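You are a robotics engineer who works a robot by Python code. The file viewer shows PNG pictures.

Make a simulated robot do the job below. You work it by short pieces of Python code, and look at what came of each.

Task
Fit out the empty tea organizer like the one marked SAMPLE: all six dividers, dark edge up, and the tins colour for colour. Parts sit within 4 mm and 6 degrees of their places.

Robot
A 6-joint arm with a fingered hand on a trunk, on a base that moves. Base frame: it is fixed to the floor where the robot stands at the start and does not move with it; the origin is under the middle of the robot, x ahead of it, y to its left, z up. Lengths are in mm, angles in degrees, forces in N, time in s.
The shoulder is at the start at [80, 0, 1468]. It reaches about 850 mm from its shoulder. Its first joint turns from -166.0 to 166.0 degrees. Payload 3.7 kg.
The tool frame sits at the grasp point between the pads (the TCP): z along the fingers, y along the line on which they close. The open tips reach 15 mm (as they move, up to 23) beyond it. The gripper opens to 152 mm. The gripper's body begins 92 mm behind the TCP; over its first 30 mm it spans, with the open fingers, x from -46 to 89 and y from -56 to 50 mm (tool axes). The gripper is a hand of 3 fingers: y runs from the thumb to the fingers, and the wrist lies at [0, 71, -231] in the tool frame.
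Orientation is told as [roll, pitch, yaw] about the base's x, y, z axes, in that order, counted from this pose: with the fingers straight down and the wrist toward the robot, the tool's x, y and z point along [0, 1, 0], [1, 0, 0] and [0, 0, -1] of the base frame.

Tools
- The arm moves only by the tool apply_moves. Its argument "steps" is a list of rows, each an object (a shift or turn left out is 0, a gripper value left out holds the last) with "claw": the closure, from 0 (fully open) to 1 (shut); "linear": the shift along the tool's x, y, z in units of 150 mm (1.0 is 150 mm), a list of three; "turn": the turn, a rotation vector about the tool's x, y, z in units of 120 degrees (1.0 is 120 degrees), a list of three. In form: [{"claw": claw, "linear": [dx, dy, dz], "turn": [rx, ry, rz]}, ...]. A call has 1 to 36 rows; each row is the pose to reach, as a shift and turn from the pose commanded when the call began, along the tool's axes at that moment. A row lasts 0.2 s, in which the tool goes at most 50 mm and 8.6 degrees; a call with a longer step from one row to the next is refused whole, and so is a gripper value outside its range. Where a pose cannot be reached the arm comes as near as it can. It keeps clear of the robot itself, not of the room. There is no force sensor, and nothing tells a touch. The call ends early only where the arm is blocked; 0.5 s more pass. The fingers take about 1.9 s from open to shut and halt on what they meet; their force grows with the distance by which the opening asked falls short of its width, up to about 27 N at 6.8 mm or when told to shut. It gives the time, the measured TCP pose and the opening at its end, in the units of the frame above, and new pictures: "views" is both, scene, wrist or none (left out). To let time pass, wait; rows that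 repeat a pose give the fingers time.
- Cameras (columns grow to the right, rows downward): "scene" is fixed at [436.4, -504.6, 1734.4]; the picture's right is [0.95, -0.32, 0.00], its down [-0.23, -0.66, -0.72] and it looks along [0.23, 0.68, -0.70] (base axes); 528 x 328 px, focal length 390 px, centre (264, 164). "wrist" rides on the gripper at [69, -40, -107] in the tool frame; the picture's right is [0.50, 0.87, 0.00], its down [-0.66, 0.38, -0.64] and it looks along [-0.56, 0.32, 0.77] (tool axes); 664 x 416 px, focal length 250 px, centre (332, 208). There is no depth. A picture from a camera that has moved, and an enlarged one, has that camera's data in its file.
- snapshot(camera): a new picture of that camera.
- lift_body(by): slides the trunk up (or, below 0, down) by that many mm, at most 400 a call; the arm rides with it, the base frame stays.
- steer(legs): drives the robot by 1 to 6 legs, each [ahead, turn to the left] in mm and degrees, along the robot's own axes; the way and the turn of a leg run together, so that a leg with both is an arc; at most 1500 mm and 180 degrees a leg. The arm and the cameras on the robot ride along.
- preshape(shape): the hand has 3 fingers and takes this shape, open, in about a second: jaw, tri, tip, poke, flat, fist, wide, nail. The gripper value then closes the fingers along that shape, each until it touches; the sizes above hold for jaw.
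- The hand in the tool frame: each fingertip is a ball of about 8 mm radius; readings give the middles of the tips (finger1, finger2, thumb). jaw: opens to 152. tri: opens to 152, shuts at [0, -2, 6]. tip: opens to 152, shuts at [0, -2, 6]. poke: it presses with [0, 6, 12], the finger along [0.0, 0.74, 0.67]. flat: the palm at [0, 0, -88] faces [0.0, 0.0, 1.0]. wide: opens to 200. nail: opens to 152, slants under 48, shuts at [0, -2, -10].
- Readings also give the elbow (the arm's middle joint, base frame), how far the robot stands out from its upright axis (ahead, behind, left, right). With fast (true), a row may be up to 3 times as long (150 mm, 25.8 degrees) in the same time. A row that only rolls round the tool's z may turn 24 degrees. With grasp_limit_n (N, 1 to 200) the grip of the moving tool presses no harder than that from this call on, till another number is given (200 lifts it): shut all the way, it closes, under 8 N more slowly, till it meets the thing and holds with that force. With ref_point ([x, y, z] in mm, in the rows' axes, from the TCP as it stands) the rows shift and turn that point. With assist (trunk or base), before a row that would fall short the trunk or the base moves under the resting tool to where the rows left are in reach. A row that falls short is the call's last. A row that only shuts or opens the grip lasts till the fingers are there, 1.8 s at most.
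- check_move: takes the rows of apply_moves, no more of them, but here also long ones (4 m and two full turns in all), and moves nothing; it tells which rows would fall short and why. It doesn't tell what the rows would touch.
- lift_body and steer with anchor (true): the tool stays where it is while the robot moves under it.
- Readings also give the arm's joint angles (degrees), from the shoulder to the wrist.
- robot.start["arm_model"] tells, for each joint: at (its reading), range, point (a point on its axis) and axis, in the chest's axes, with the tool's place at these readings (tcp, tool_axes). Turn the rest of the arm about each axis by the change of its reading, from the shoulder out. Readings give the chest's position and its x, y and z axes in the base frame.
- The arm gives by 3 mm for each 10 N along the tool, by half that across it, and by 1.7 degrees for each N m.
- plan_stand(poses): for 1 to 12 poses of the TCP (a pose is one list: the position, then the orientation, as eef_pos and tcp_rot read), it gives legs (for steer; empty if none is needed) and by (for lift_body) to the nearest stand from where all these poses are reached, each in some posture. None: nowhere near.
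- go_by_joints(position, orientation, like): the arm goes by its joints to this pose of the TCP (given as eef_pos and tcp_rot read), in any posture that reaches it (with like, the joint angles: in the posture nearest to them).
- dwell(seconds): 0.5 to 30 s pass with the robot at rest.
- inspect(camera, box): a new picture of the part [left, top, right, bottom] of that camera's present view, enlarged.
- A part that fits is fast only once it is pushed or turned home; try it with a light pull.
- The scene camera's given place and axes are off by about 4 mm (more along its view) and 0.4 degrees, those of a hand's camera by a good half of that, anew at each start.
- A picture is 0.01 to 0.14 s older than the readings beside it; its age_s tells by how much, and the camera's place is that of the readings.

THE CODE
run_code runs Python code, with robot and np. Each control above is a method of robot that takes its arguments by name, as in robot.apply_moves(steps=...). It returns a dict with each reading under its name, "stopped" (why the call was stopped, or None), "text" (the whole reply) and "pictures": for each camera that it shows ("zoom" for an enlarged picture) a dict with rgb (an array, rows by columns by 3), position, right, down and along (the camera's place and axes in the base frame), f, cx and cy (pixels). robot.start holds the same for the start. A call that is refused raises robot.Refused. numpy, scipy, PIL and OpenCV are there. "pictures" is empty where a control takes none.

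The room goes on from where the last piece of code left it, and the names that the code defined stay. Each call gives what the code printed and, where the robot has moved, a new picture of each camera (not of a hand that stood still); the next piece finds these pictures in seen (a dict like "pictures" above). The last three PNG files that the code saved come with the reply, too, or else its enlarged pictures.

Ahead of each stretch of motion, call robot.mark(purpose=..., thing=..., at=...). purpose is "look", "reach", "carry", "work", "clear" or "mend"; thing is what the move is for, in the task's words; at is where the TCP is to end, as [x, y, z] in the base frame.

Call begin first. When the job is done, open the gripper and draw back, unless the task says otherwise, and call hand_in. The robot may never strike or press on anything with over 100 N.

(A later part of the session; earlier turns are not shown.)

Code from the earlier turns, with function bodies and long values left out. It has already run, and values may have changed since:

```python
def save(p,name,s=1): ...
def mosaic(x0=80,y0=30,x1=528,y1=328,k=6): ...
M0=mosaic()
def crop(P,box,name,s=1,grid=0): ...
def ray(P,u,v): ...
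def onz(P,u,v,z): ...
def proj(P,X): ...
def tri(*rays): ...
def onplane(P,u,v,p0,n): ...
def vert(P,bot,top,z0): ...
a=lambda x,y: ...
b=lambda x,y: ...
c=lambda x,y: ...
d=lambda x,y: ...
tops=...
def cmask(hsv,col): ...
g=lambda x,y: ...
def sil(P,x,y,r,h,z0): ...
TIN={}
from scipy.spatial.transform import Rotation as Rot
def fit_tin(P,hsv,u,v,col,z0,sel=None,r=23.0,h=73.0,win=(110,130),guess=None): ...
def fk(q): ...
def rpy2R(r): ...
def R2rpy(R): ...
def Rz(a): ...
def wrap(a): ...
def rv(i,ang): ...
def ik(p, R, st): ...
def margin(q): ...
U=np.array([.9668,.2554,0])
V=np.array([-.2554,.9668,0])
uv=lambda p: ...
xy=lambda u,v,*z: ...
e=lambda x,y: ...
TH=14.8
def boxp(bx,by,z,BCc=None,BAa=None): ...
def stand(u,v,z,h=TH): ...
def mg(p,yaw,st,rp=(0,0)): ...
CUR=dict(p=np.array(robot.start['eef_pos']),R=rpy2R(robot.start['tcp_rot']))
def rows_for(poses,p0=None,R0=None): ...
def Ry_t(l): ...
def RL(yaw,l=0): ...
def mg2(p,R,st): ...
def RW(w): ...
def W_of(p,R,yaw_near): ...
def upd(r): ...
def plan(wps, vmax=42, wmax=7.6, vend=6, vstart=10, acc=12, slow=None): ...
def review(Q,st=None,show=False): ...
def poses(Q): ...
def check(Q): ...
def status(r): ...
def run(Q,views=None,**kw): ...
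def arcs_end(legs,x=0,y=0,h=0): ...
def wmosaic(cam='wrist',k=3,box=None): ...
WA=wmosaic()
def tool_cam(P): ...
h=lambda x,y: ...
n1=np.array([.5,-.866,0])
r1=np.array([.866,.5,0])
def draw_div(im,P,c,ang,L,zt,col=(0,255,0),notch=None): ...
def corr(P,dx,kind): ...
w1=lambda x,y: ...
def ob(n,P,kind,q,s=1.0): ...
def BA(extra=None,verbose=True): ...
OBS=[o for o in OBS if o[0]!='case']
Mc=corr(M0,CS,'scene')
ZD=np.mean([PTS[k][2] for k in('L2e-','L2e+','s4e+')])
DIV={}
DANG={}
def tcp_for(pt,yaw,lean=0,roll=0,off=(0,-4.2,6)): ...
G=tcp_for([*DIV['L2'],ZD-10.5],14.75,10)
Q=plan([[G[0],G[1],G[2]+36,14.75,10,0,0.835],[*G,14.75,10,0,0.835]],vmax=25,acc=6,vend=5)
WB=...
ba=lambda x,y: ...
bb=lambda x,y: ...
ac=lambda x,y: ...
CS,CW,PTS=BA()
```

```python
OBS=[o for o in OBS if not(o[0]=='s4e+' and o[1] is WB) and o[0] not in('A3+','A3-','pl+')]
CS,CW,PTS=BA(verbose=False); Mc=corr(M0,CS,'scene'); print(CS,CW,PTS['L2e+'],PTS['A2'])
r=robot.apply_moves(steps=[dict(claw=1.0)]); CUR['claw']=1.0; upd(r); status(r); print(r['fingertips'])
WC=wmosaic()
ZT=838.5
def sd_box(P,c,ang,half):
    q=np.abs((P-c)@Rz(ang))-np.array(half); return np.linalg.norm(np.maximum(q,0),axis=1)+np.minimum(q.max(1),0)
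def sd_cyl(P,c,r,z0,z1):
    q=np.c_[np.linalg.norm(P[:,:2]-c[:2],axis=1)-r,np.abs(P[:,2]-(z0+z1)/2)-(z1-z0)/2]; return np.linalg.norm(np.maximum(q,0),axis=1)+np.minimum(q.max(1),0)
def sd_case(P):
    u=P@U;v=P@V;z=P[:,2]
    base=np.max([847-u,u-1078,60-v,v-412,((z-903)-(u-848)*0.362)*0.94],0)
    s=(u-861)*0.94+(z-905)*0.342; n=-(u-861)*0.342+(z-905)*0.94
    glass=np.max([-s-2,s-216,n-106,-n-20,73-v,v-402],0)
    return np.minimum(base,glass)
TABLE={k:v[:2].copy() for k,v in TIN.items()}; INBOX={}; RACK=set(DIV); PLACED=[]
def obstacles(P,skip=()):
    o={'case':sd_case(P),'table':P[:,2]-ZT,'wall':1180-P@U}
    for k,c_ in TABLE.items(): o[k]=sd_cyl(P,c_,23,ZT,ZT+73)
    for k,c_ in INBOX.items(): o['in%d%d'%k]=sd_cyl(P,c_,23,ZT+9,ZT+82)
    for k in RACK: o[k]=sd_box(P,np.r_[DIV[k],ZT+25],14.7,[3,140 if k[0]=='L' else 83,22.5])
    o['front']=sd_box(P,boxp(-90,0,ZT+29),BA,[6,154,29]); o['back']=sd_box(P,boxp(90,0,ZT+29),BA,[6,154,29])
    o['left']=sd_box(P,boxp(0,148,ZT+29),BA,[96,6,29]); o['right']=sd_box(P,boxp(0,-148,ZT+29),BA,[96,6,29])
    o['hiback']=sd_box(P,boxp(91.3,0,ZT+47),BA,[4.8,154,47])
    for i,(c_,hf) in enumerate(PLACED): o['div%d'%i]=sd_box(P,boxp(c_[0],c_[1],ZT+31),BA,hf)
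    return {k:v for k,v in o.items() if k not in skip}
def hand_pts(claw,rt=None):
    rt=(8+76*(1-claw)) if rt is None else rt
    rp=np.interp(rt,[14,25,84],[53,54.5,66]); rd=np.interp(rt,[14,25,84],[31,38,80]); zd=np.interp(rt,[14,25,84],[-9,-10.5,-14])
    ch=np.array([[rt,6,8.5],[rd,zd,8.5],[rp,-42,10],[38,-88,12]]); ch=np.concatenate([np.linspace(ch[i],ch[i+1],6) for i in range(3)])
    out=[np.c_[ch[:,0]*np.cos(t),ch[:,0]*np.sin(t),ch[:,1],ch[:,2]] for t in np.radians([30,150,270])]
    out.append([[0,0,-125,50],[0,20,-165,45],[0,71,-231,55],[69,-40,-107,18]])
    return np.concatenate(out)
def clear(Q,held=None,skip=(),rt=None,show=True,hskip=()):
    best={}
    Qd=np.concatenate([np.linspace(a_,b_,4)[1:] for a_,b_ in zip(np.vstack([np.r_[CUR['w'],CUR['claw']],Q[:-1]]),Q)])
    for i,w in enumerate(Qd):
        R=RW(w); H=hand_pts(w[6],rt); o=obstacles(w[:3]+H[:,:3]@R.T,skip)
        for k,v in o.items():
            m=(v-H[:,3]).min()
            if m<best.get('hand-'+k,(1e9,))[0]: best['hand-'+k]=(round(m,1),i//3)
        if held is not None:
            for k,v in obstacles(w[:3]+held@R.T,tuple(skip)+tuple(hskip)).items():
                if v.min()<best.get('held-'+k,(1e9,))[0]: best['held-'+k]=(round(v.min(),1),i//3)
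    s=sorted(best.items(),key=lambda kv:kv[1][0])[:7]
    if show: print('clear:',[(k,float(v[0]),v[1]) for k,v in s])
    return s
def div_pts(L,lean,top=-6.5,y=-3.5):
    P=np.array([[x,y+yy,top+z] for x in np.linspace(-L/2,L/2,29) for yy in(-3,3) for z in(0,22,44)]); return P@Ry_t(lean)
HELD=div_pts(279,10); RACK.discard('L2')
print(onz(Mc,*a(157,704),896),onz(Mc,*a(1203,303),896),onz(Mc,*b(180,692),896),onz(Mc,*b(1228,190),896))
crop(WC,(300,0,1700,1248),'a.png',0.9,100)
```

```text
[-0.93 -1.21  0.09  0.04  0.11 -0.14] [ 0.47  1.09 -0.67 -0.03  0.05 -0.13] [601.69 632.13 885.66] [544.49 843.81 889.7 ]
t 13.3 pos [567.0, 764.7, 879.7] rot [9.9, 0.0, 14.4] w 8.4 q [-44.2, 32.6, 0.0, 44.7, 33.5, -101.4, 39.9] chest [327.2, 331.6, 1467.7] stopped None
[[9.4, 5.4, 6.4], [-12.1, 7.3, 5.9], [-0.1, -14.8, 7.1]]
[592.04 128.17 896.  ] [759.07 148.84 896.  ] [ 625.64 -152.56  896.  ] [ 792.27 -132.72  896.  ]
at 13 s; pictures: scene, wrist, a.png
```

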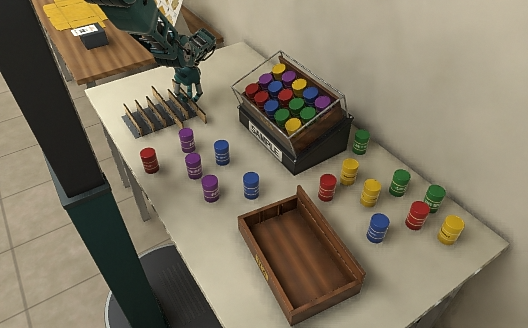

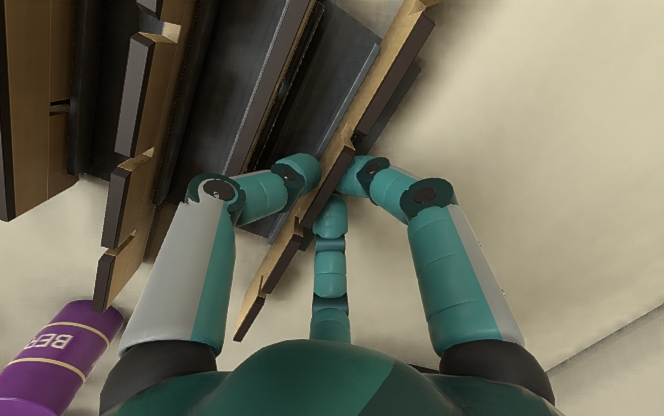

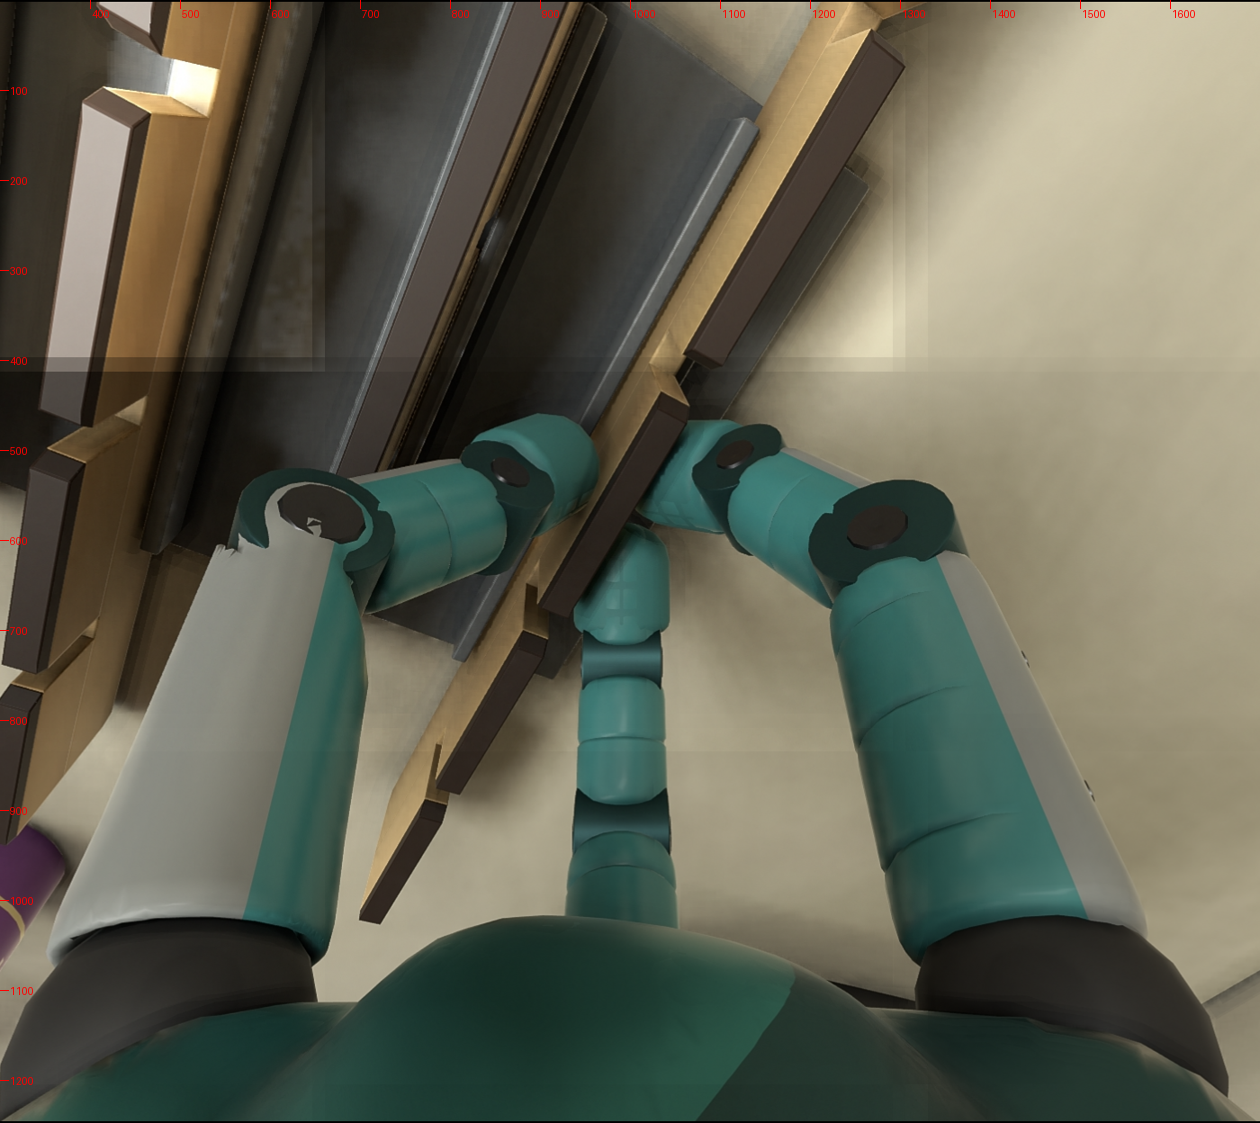

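```python
TC=tool_cam(corr(WC,CW,'wrist')); k9=lambda x,y:(300+x/.9,y/.9)
for P_,pp in [(TC,[(321,513),(509,472),(877,526),(735,454)]),(tool_cam(corr(WB,CW,'wrist')),[(270,501),(475,459),(952,503),(794,428)])]:
    print([onplane(P_,*k9(*pp[0]),np.array([11.5,0,0]),np.array([1.,0,0]))[1:],onplane(P_,*k9(*pp[1]),np.array([9.5,0,0]),np.array([1.,0,0]))[1:]],[(lambda X:np.array([X@r1,X[2]]))(onplane(P_,*k9(*q),n1*o_,n1)) for q,o_ in zip(pp[2:],(11.5,9.5))])
cs_=np.array([onz(Mc,*a(157,704),896),onz(Mc,*a(1203,303),896),onz(Mc,*b(180,692),896),onz(Mc,*b(1228,190),896)])
BC=cs_.mean(0)[:2]; dl=cs_[:2].mean(0)-cs_[2:].mean(0); BA_=np.degrees(np.arctan2(-dl[0],dl[1])); print(BC,BA_,np.linalg.norm(dl))
bundle=BA; BA=BA_
def T(u,v,z,yaw,lean=0,roll=0,claw=None): return [*xy(u,v),z,yaw+TH,lean,roll,claw]
p0=CUR['p']; u0,v0=uv(p0)[:2]
H1=tcp_for(boxp(-29,0,0),BA-180,10,off=(0,-3.5,0)); H1[2]=952
wps=[[p0[0],p0[1],p0[2]+30,14.4,10,0],T(u0-2,v0-3,932,-3,10,-1),T(705,550,956,-42,10,-8),T(655,450,968,-90,10,-12),T(685,340,970,-126,10,-16),T(712,237,970,-152,10,-17),T(700,110,970,-172,10,-10),T(660,-60,964,-185,10,-2),[*H1,BA-180,10,0]]
Q=plan(wps); review(Q,show=True); clear(Q,HELD); check(Q)
```

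```text
[array([-46.46, -43.21]), array([-25.57, -15.03])] [array([ 43.18, -43.21]), array([ 28.01, -11.23])]
[array([-51.65, -44.61]), array([-31.22, -15.83])] [array([ 51.57, -44.45]), array([ 38.23, -11.83])]
[692.25  -2.07] 6.7746232224659675 283.12197557717013
[743.48 594.5  895.32] [14.4   9.97  0.  ] [ -44.4    31.07    0.     50.95   34.2  -105.12   42.7 ] 9.9
[742.81 593.48 922.43] [13.53 10.   -0.37] [ -44.44   28.83    0.     61.04   35.7  -110.77   48.1 ] 4.2
[737.38 586.45 939.13] [ 7.08 10.   -2.25] [ -44.78   23.88    0.     73.52   37.51 -111.64   58.18] 3.4
[730.7  579.43 945.7 ] [-0.21 10.   -3.84] [ -45.45   19.74    0.     81.94   37.99 -109.47   67.07] 5.5
[723.74 572.43 949.62] [-7.55 10.   -5.19] [ -46.4    16.19    0.     88.49   37.42 -106.46   75.29] 8.5
[716.66 564.93 952.24] [-14.93  10.    -6.37] [ -47.55   13.      0.     93.91   35.98 -103.12   83.17] 11.9
[709.58 556.43 954.41] [-22.32  10.    -7.4 ] [-48.82  10.09   0.    98.62  33.86 -99.81  90.91] 15.2
[702.5  546.24 956.91] [-29.73  10.    -8.28] [-50.08   7.34   0.   102.98  31.21 -96.84  98.61] 18.2
[694.55 533.91 959.45] [-37.16  10.    -9.01] [-51.32   4.53   0.   107.21  28.12 -94.23 106.32] 20.8
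[685.93 519.74 961.78] [-44.6   10.    -9.62] [-52.56   1.69   0.   111.26  24.65 -91.94 114.02] 23.1
[677.17 504.1  963.85] [-52.04  10.   -10.18] [-53.76  -1.13   0.   115.02  20.86 -89.99 121.68] 25.0
[668.82 487.36 965.6 ] [-59.48  10.   -10.71] [-54.84  -3.86   0.   118.41  16.81 -88.43 129.26] 26.6
[661.41 469.88 966.98] [-66.93  10.   -11.28] [-55.7   -6.39   0.   121.36  12.64 -87.29 136.68] 25.6
[655.5  451.99 967.92] [-74.36  10.   -11.92] [-56.2   -8.64   0.   123.79   8.48 -86.65 143.81] 23.2
[653.87 433.07 968.56] [-81.78  10.   -12.72] [-55.55 -10.38   0.   125.59   4.81 -86.67 149.93] 21.4
[658.58 411.96 969.13] [-89.19  10.   -13.66] [-52.88 -11.5    0.   126.76   2.12 -87.29 154.24] 17.8
[667.09 389.02 969.59] [-96.59  10.   -14.61] [-48.58 -12.16   0.   127.48   0.29 -88.16 157.07] 14.9
[676.82 364.61 969.89] [-104.01   10.    -15.44] [-43.17 -12.57   0.   127.92  -0.93 -88.97 158.89] 13.1
[685.19 339.11 970.  ] [-111.45   10.    -16.01] [-37.21 -13.01   0.   128.32  -1.77 -89.5  160.23] 11.8
[693.91 312.62 970.  ] [-118.9    10.    -16.42] [-30.49 -13.09   0.   128.4   -2.23 -89.9  160.89] 11.1
[703.58 284.27 970.  ] [-126.36   10.    -16.76] [-22.97 -12.61   0.   128.    -2.31 -90.3  160.83] 11.2
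[710.71 252.78 970.  ] [-133.82   10.    -16.97] [-14.82 -12.09   0.   127.56  -2.09 -90.56 160.21] 11.8
[711.87 216.31 970.  ] [-141.25   10.    -16.55] [ -5.45 -12.34   0.   127.77  -1.12 -90.08 158.46] 13.5
[709.49 175.76 970.  ] [-148.27   10.    -14.28] [  5.9  -13.43   0.   128.62   1.71 -87.77 154.53] 17.5
[704.5  134.82 970.  ] [-154.25   10.    -11.49] [ 17.9  -14.06   0.   128.94   5.92 -85.36 148.97] 18.1
[696.55  94.36 969.93] [-158.82   10.     -9.18] [ 29.63 -13.57   0.   128.27  10.82 -84.22 142.37] 18.7
[687.25  54.18 969.16] [-162.68   10.     -6.99] [ 40.6  -11.99   0.   126.46  15.89 -83.83 135.83] 20.5
[677.55  14.12 967.71] [-165.97   10.     -4.88] [ 50.27  -9.37   0.   123.43  20.68 -83.83 129.99] 23.6
[667.86 -25.93 965.82] [-168.59   10.     -3.09] [ 58.27  -5.8    0.   119.19  24.78 -84.03 125.01] 27.8
[658.6  -66.07 963.65] [-170.43   10.     -1.85] [ 64.51  -1.37   0.   113.75  27.96 -84.25 120.8 ] 30.8
[ 650.03 -106.25  960.28] [-171.84   10.     -0.94] [ 69.31   3.58   0.   107.02  30.39 -83.79 117.07] 31.2
[ 643.19 -140.2   956.4 ] [-172.74   10.     -0.35] [ 72.52   8.07   0.   100.3   32.05 -82.76 113.97] 32.2
[ 638.76 -162.86  953.51] [-173.12   10.     -0.08] [ 74.32  11.27   0.    95.26  33.01 -81.84 111.79] 33.2
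[ 636.56 -174.26  952.  ] [-173.23   10.     -0.  ] [ 75.13  12.95   0.    92.54  33.45 -81.31 110.63] 33.7
rows 34 min margin 3.4 at 2 min j2 -14.1
clear: [('hand-s4', 6.2, 0), ('held-table', 8.7, 0), ('held-B2', 14.4, 29), ('held-left', 18.2, 33), ('held-right', 18.2, 33), ('held-P1', 19.7, 22), ('held-B1', 20.0, 24)]
check: would fall short: row 28 (row 28: joint 5 at its end (1 is at the shoulder); short by 35.0 mm and 303.0 degrees; another posture of the arm reaches the last pose; with assist the robot looks for a place from which the rows are in reach)
at 13 s; pictures: scene, wrist
```

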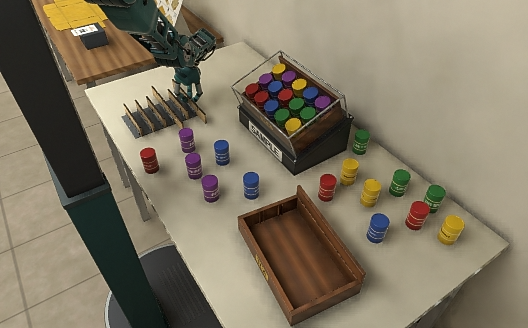

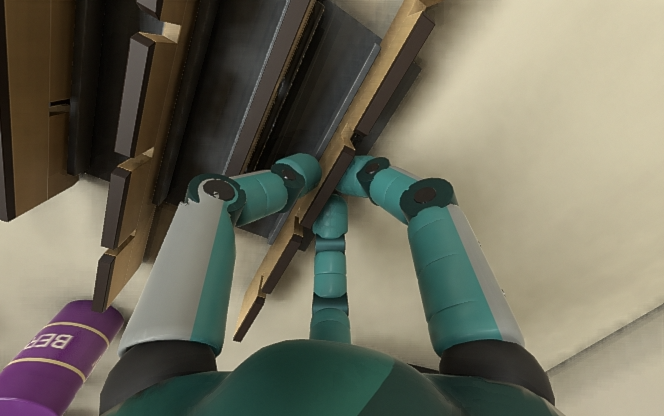

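```python
def rows_for(poses,p0=None,R0=None):
    p0=CUR['p'] if p0 is None else p0; R0=CUR['R'] if R0 is None else R0
    out=[];prev=np.zeros(3)
    for ps in poses:
        p,R=ps[0],ps[1]; v=Rot.from_matrix(R0.T@R).as_rotvec(degrees=True); n=np.linalg.norm(v)
        if n>90:
            v2=v*(1-360/n)
            if np.linalg.norm(v2-prev)<np.linalg.norm(v-prev): v=v2
        prev=v
        row=dict(linear=(R0.T@(np.asarray(p)-p0)/150).tolist(),turn=(v/120).tolist())
        if len(ps)>2 and ps[2] is not None: row['claw']=float(ps[2])
        out.append(row)
    return out
H1[2]=947
wps=[[p0[0],p0[1],p0[2]+30,14.4,10,0],T(u0-2,v0-3,932,-3,10,-1),T(705,550,956,-42,10,-8),T(655,450,970,-90,10,-12),T(685,340,972,-126,10,-16),T(712,237,972,-152,10,-17),T(700,110,972,-172,10,-10),T(660,-75,970,-185,10,-2),[*H1,BA-180,10,0]]
Q=plan(wps,vstart=6); review(Q); s=clear(Q,HELD)
print('case',min(sd_case(w[:3]+HELD@RW(w).T).min() for w in Q))
if check(Q):
    robot.mark(purpose='carry',thing='long divider',at=[H1[0],H1[1],886])
    r=run(Q); print(r['fingertips'])
    WD=wmosaic(); crop(WD,(0,0,1992,1248),'a.png',0.75,100)
    SD=wmosaic('scene',6,(225,170,380,328)); crop(SD,(1350,1020,2280,1968),'b.png',1.3,100)
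```

```text
rows 34 min margin 3.1 at 2 min j2 -14.0
clear: [('hand-s4', 5.6, 0), ('held-table', 7.5, 0), ('held-left', 13.2, 33), ('held-right', 13.2, 33), ('held-B2', 20.9, 29), ('held-P1', 21.7, 22), ('held-B1', 22.0, 24)]
case 30.741785012602563
check: every row is in reach
t 20.5 pos [663.5, -6.8, 947.6] rot [9.7, 0.1, -172.8] w 8.6 q [74.8, 13.3, 0.0, 90.7, 33.7, -80.2, 109.8] chest [326.7, 330.8, 1469.4] stopped None
[[4.7, 3.6, 4.2], [-6.2, 3.5, 2.7], [0.2, -13.1, 5.8]]
at 21 s; pictures: scene, wrist, a.png, b.png
```

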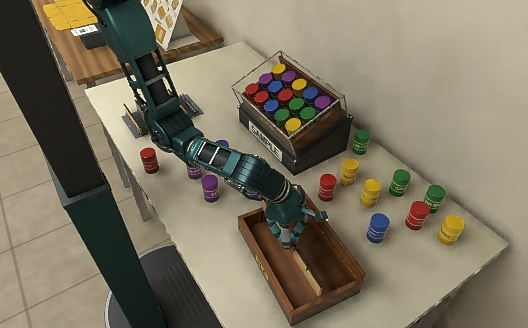

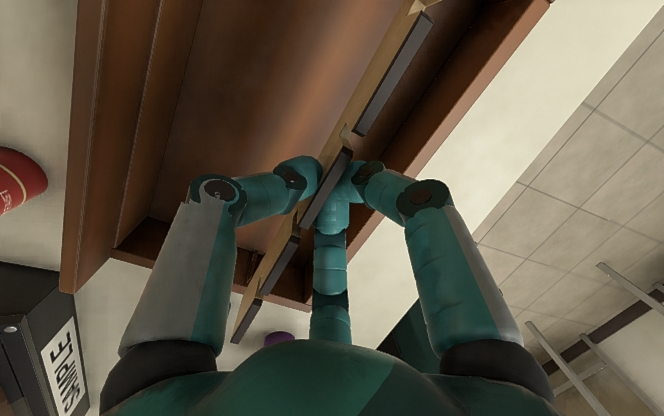

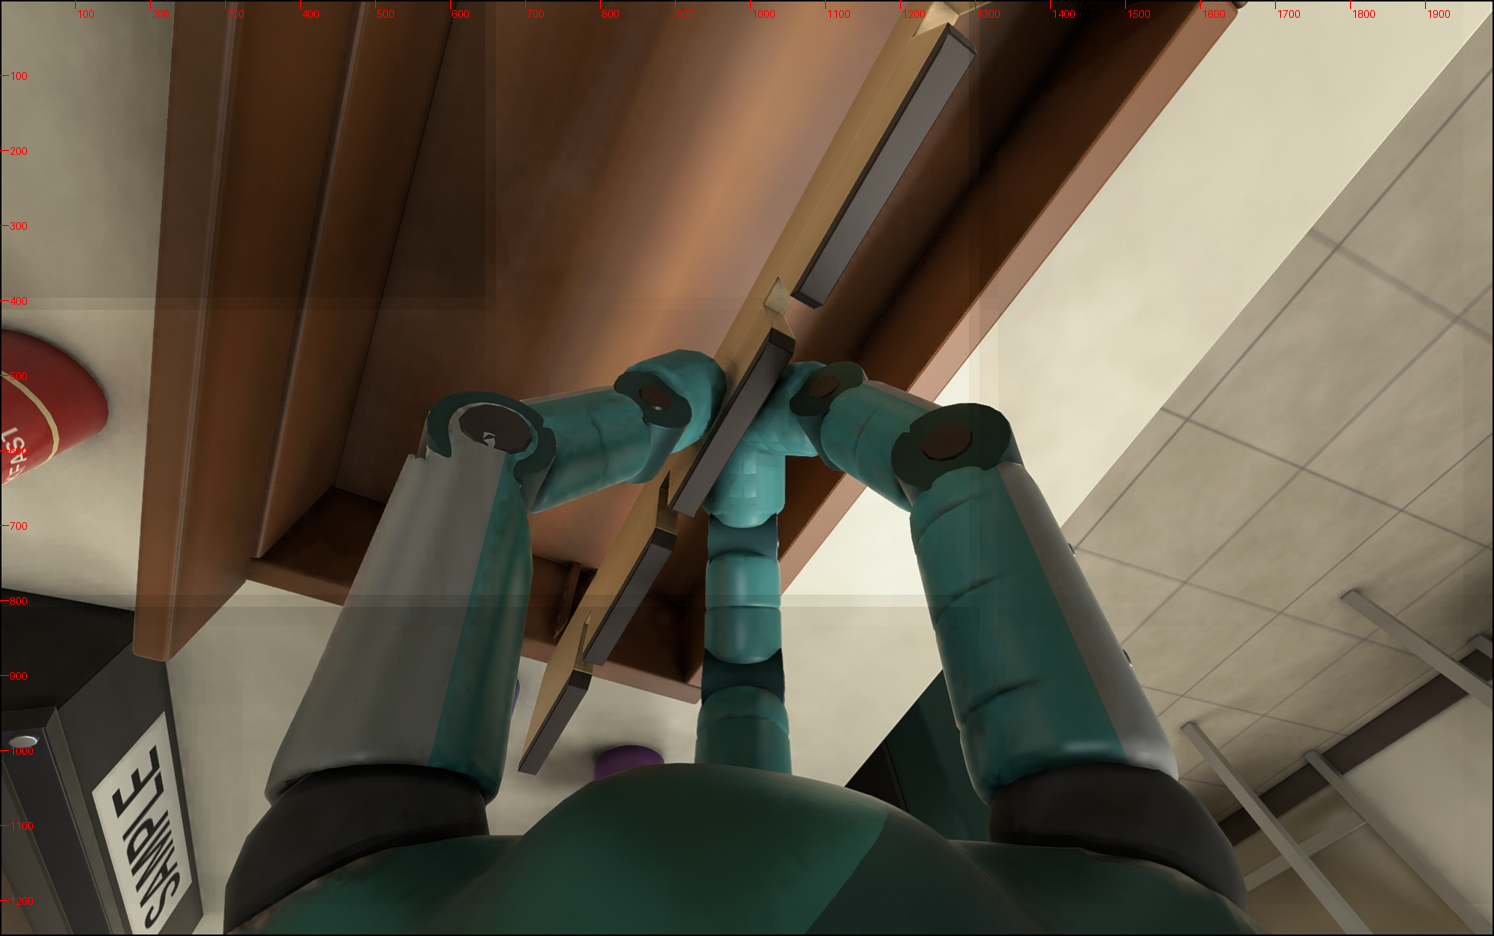

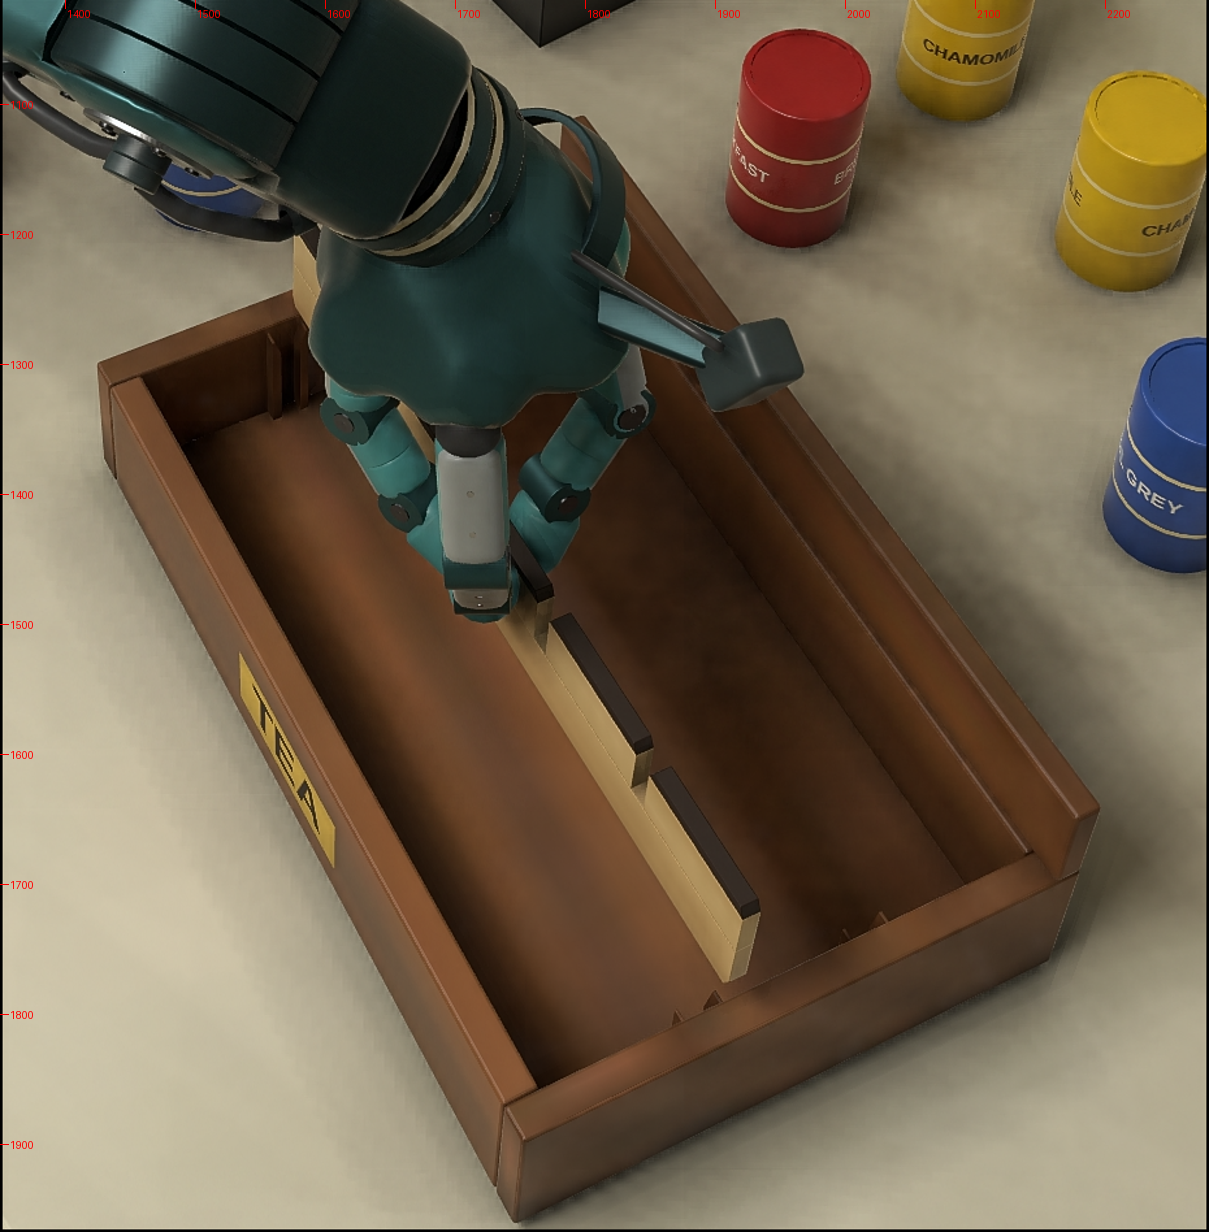

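```python
def bright(P,gam=0.6):
    O=dict(P); O['rgb']=(255*(P['rgb']/255.)**gam).astype(np.uint8); return O
crop(bright(WD),(160,620,980,1060),'a.png',1.9,20)
crop(bright(SD),(1740,1460,1960,1830),'b.png',3.5,20)
crop(bright(WD),(1000,0,1700,480),'c.png',2,20)
```

```text
at 21 s; pictures: a.png, b.png, c.png
```

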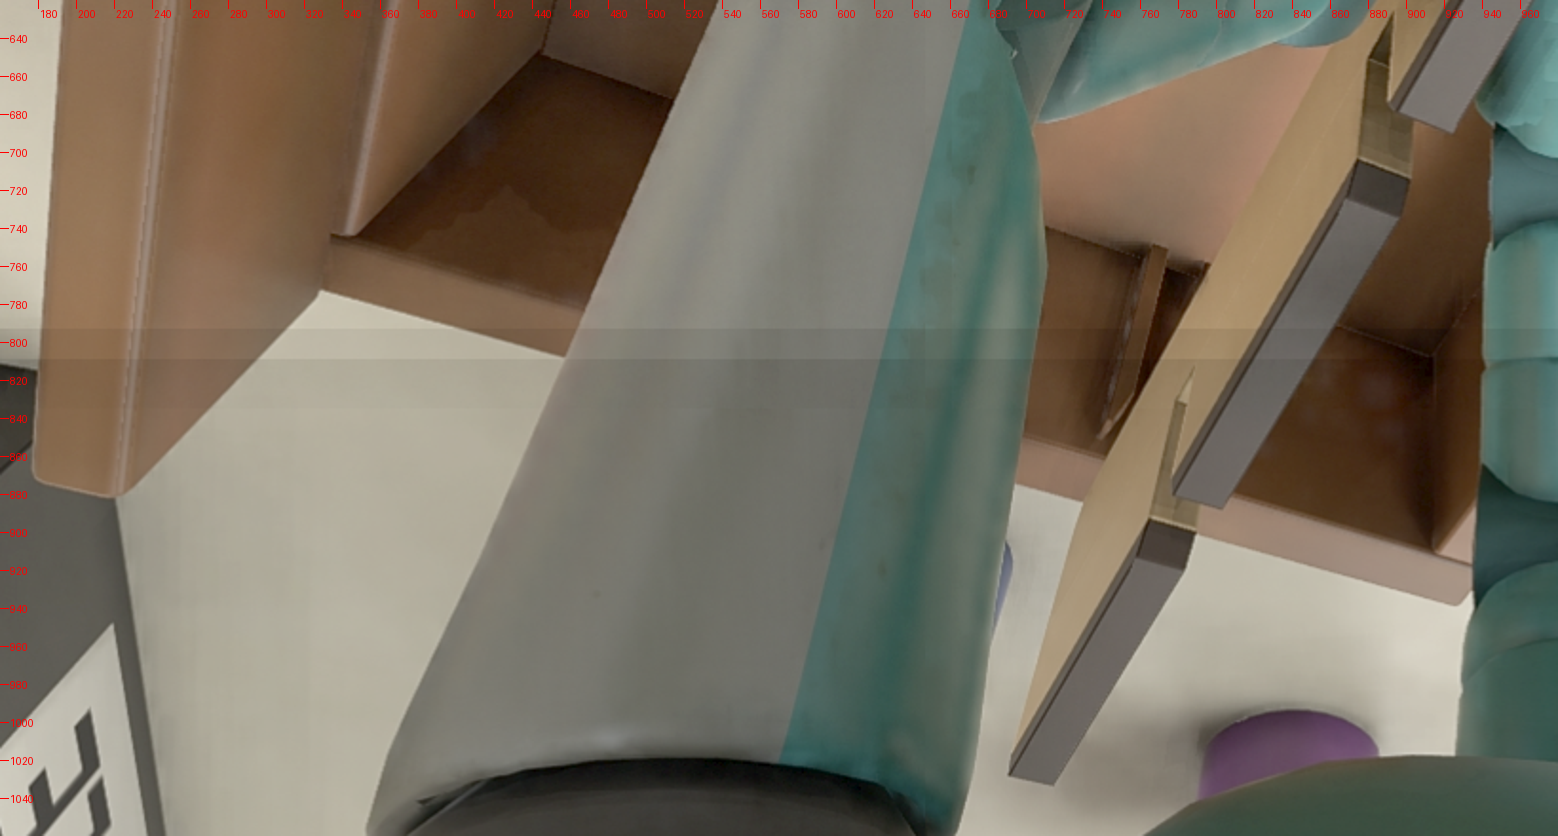

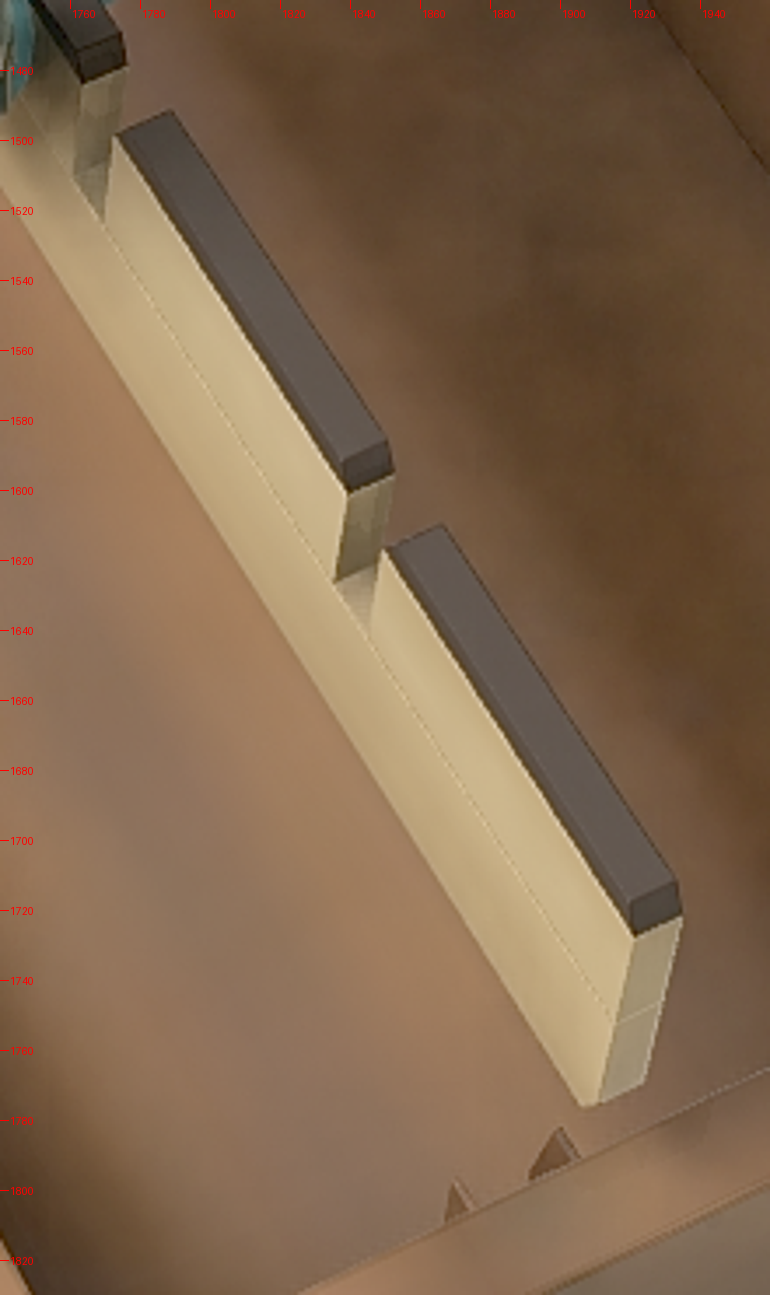

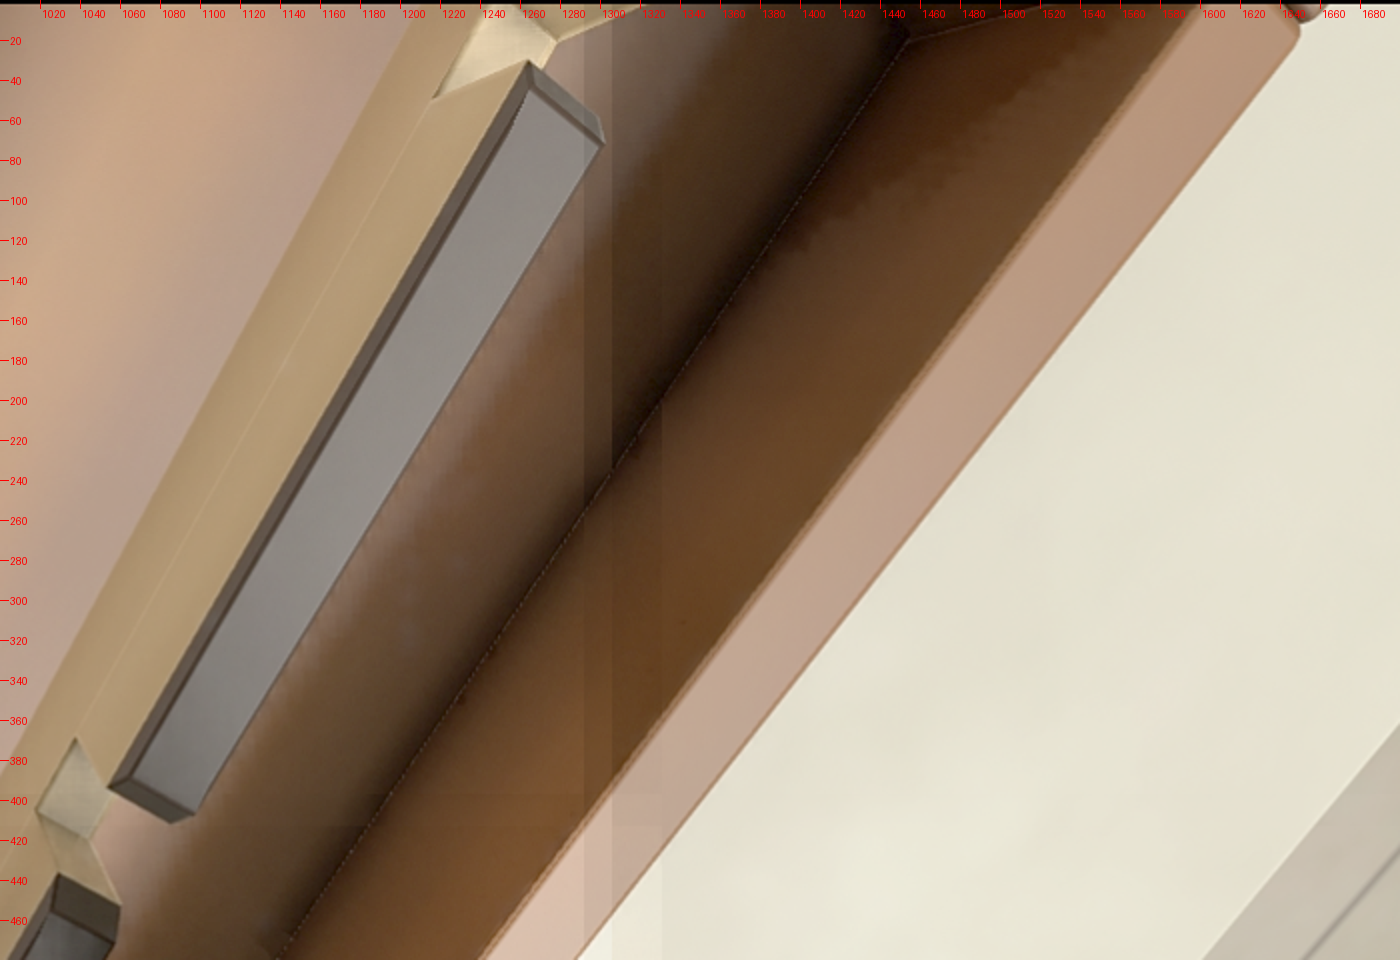

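```python
da=lambda x,y:(160+x/1.9,620+y/1.9); dc=lambda x,y:(1000+x/2,y/2); sb=lambda x,y:(1740+x/3.5,1460+y/3.5)
for n,qw,qs,s in [('bfBL',da(542,53),a(1183,513),1),('biBL',da(358,232),a(1203,303),1.5),('bj',da(320,290),a(1179,244),1),('bh1',da(118,498),a(1192,77),1.5),('bh2',da(32,478),a(1247,58),1.5),
    ('biFL',da(1435,551),a(157,704),1.5),('boFL',da(1462,607),a(47,668),1.5),('bFR',dc(1302,32),b(106,723),1.5),('brib1',da(1152,243),a(567,778),1),('brib2',da(1168,247),a(551,785),1)]:
    ob(n,WD,'wrist',qw,1.5*s); ob(n,M0,'scene',qs,s*.8)
for n,qw,qs in [('h1',dc(605,143),sb(340,458)),('h2',dc(531,90),sb(386,438)),('h3',dc(528,60),sb(396,472)),('h4',dc(194,813),sb(124,129)),('h5',dc(131,777),sb(171,110)),('h6',dc(58,873),sb(127,67)),('h7',dc(121,907),sb(83,84))]:
    ob(n,WD,'wrist',qw,2); ob(n,SD,'scene',qs,.8)
def bund(verbose=False):
    global BA
    ang=BA; BA=bundle
    try: return bundle(verbose=verbose)
    finally: BA=ang
CS,CW,PTS=bund(True); Mc=corr(M0,CS,'scene')
```

```text
scene [-1.73 -1.05 -0.69  0.09  0.1  -0.13] wrist [ 1.74  0.77 -0.99 -0.05 -0.05  0.03] cost 6.0555821620603565
A1 [537.77 844.65 887.39] [735.64 679.27 887.39]
A2 [543.82 844.33 890.8 ] [741.41 677.4  890.8 ]
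A4+ [588.45 679.22 882.43] [742.39 506.38 882.43]
A4- [582.83 677.73 882.5 ] [736.57 506.38 882.5 ]
A5+ [586.06 688.38 886.4 ] [742.41 515.85 886.4 ]
A5- [580.17 686.95 886.34] [736.36 515.97 886.34]
L1n29+ [471.94 777.2  881.44] [654.77 630.86 881.44]
L1n29- [466.36 775.08 882.21] [648.83 630.23 882.21]
L2e+ [600.8  632.33 886.21] [742.35 457.89 886.21]
L2e- [595.13 630.88 886.22] [736.5  457.94 886.22]
L2n29+ [558.21 799.99 881.42] [743.99 630.86 881.42]
L2n29- [551.71 797.31 882.19] [737.02 629.93 882.19]
L2n87+ [542.76 854.61 882.44] [743.01 687.62 882.44]
bFR [ 614.22 -152.74  895.78] [ 554.82 -304.54  895.78]
bfBL [756.85 146.99 850.92] [769.26 -51.19 850.92]
bh1 [759.06 160.83 933.21] [774.94 -38.37 933.21]
bh2 [767.59 161.39 933.46] [783.33 -40.02 933.46]
biBL [758.82 151.07 893.67] [772.21 -47.75 893.67]
biFL [591.18 128.26 896.44] [604.31 -26.99 896.44]
bj [759.01 160.44 897.12] [774.78 -38.73 897.12]
boFL [578.29 139.08 896.62] [594.61 -13.23 896.62]
brib1 [653.33 132.47 847.99] [665.48 -38.79 847.99]
brib2 [650.51 131.46 848.61] [662.49 -39.05 848.61]
h1 [677.52 -88.13 952.38] [ 632.52 -258.24  952.38]
h2 [683.19 -87.2  951.99] [ 638.24 -258.79  951.99]
h3 [683.63 -89.31 948.21] [ 638.12 -260.94  948.21]
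h4 [671.27 -41.88 952.12] [ 638.29 -211.94  952.12]
h5 [677.02 -41.28 952.34] [ 644.   -212.82  952.34]
h6 [675.79 -31.81 948.12] [ 645.23 -203.35  948.12]
h7 [670.1  -32.64 948.66] [ 639.52 -202.7   948.66]
lab [600.23 -46.8  854.98] [ 568.35 -198.54  854.98]
pl- [605.13 700.62 842.19] [763.98 522.81 842.19]
s4e+ [543.78 675.98 886.91] [698.38 514.66 886.91]
[-0.6  0.2  0.3  0.9 -0.1 -0.  -0.   0.4  0.1 -0.  -0.1 -0.  -0.1  0.   0.   0.   0.  -0.  -0.  -0.  -0.   0.1 -0.1 -0.7  1.1 -0.5 -0.7 -0.3  0.1 -0.  -0.
 -0.  -0.   0.1  0.1 -0.   0.   0.  -0.1 -0.  -0.  -0.   0.   0.   0.   0.  -0.  -0.   0.2  0.1 -0.3 -0.1 -0.5 -0.3  0.8  0.2 -0.1 -0.   0.1  0.  -0.  -0.
  0.   0.   0.1  0.3  0.2 -0.2  0.1 -0.2  0.1 -0.   0.  -0.1 -0.5 -0.  -0.5  0.4  0.2  0.   0.2 -0.1  0.1  0.   0.2 -0.1 -0.2 -0.1 -0.3  0.2 -0.2  0.2 -0.
  0.2 -0.4  0.5 -0.   0.5  0.1  0.3  0.3  0.1  0.2 -0.3 -0.  -0.2 -0.   0.   0.   0.   0.1  0.4  0.6  0.1  0.   0.   0.1  0.  -0.1 -0.2 -0.4 -0.1  0.   0.4
  0.3  0.2 -0.  -0.2 -0.1 -0.1 -0.  -0.4 -0.3 -0.2  0.  -0.3 -0.2 -0.2  0.5 -0.1]
at 21 s; pictures: none, as the robot has not moved
```

```python
ZW=896.3; ZF=848.2
cs_=np.array([onz(Mc,*q,ZW) for q in (a(157,704),a(1203,303),b(180,692),b(1228,190))]); print(cs_)
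BC=cs_.mean(0)[:2]; dl=cs_[:2].mean(0)-cs_[2:].mean(0); BA=np.degrees(np.arctan2(-dl[0],dl[1])); print(BC,BA,np.linalg.norm(dl))
def tobox(p): p=np.asarray(p,float); return (p-np.r_[BC,0])@Rz(BA)
print('corners',tobox(cs_))
print('left ribs floor',[tobox(onz(Mc,*a(*q),ZF))[:2] for q in [(483,810),(503,803),(551,785),(567,778),(835,672),(856,665),(898,649),(918,642)]])
zr=vert(Mc,a(483,810),a(482,619),ZF)[1][2]; print(zr)
print('left rib tips',[tobox(onz(Mc,*a(*q),zr))[:2] for q in [(482,619),(565,588),(843,480),(926,452)]])
print('right rib tips',[tobox(onz(Mc,*b(*q),zr))[:2] for q in [(478,524),(560,482),(838,352),(917,313)]])
Sc=corr(SD,CS,'scene'); Wc=corr(WD,CW,'wrist')
for n in('h1','h2','h4','h5'): print(n,tobox(PTS[n]))
print('right end',tobox(onz(Sc,*sb(628,899),952.2)),tobox(onz(Sc,*sb(678,880),952.2)))
print('right end bottom',[tobox(p) for p in vert(Sc,sb(628,899),sb(598,1103),952.2)],[tobox(p) for p in vert(Sc,sb(678,880),sb(645,1083),952.2)],tobox(onz(Sc,*sb(598,1103),911)),tobox(onz(Sc,*sb(645,1083),911)))
for z in (950,952.2,954): print('left end',z,tobox(onz(Wc,*da(1008,775),z)),tobox(onz(Wc,*da(1053,785),z)), 'A5',tobox(onz(Wc,*da(1176,494),z)),tobox(onz(Wc,*da(1224,508),z)))
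print('tcp',tobox(CUR['p']),CUR['w'])
crop(bright(SD),(1540,1170,1640,1350),'b.png',6,10)
```

```text
[[ 591.28  128.57  896.3 ]
 [ 758.22  149.28  896.3 ]
 [ 624.84 -152.06  896.3 ]
 [ 791.34 -132.19  896.3 ]]
[691.42  -1.6 ] 6.766481801637917 283.0215044850681
corners [[ -84.11  141.06  896.3 ]
 [  84.11  141.96  896.3 ]
 [ -83.84 -141.57  896.3 ]
 [  83.84 -141.45  896.3 ]]
left ribs floor [array([-35.7 , 137.55]), array([-32.51, 137.42]), array([-24.77, 137.31]), array([-22.1 , 137.44]), array([ 22.32, 137.74]), array([ 25.74, 137.55]), array([ 32.76, 137.49]), array([ 36.06, 137.36])]
892.7505201328362
left rib tips [array([-35.46, 137.44]), array([-22.4 , 137.35]), array([ 22.43, 137.74]), array([ 35.67, 137.16])]
right rib tips [array([ -35.1 , -137.03]), array([ -21.95, -136.67]), array([  22.58, -136.99]), array([  35.65, -136.82])]
h1 [-24.   -84.29 952.38]
h2 [-18.26 -84.04 951.99]
h4 [-24.75 -37.63 952.12]
h5 [-18.97 -37.71 952.34]
right end [ -23.22 -141.76  952.2 ] [ -17.44 -142.18  952.2 ]
right end bottom [array([ -23.22, -141.76,  952.2 ]), array([ -22.45, -142.45,  908.89])] [array([ -17.44, -142.18,  952.2 ]), array([ -16.79, -142.77,  909.1 ])] [ -23.2  -143.29  911.  ] [ -17.48 -143.52  911.  ]
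left end 950 [-22.6  141.36 950.  ] [-28.67 141.42 950.  ] A5 [-21.97  81.41 950.  ] [-27.78  81.41 950.  ]
left end 952.2 [-21.93 137.59 952.2 ] [-27.87 137.66 952.2 ] A5 [-21.31  78.81 952.2 ] [-27.01  78.81 952.2 ]
left end 954 [-21.38 134.51 954.  ] [-27.23 134.58 954.  ] A5 [-20.76  76.68 954.  ] [-26.37  76.68 954.  ]
tcp [-28.34  -1.87 947.6 ] [ 663.5    -6.8   947.6  -172.82    9.7     0.1 ]
at 21 s; pictures: b.png
```

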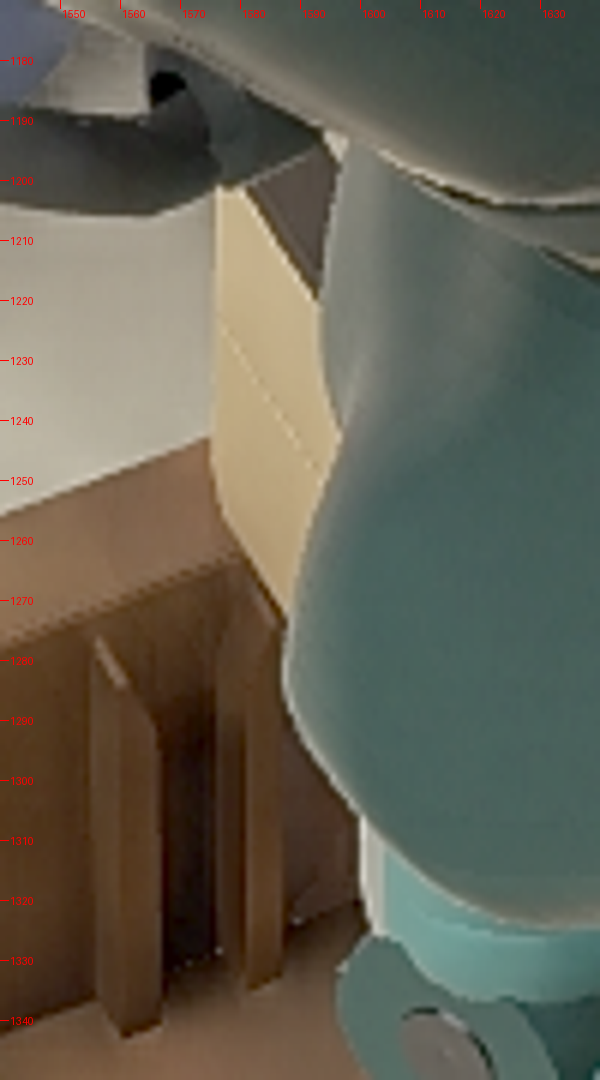

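```python
print('far end midline',tobox(onz(Sc,1576.8,1223.5,930.2)))
def shifted(dbox,dyaw=0,about=None,dlean=0,droll=0):
    # target waypoint from the present pose: shift in box axes, turn about a vertical through 'about' (base frame)
    w=CUR['w'].copy(); c_=w[:3] if about is None else np.asarray(about)
    p=c_+Rz(dyaw)@(w[:3]-c_)+Rz(BA)@np.asarray(dbox,float)
    return [*p,w[3]+dyaw,w[4]+dlean,w[5]+droll]
cen=boxp(-22.6,-2.2,950)
Q=plan([shifted([-5.5,2,-5],-0.9,cen),shifted([-6.1,2.2,-11],-0.94,cen)],vmax=8,wmax=2,acc=3,vstart=4,vend=4); review(Q)
r=run(Q)
WE=wmosaic(box=(200,130,420,360)); SE=wmosaic('scene',6,(250,190,335,310))
crop(bright(WE),(660,700,960,1060),'a.png',3,20); crop(bright(SE),(1780,1620,1960,1830),'b.png',5,20); crop(bright(SE),(1540,1170,1640,1350),'c.png',6,10)
```

```text
far end midline [-26.95 137.81 930.2 ]
rows 3 min margin 35.0 at 0 min j2 12.3
t 21.4 pos [658.5, -2.9, 935.9] rot [9.9, 0.0, -173.7] w 8.6 q [75.2, 12.2, 0.0, 89.9, 33.7, -78.2, 109.2] chest [326.7, 331.1, 1469.4] stopped None
at 21 s; pictures: scene, wrist, a.png, b.png, c.png
```

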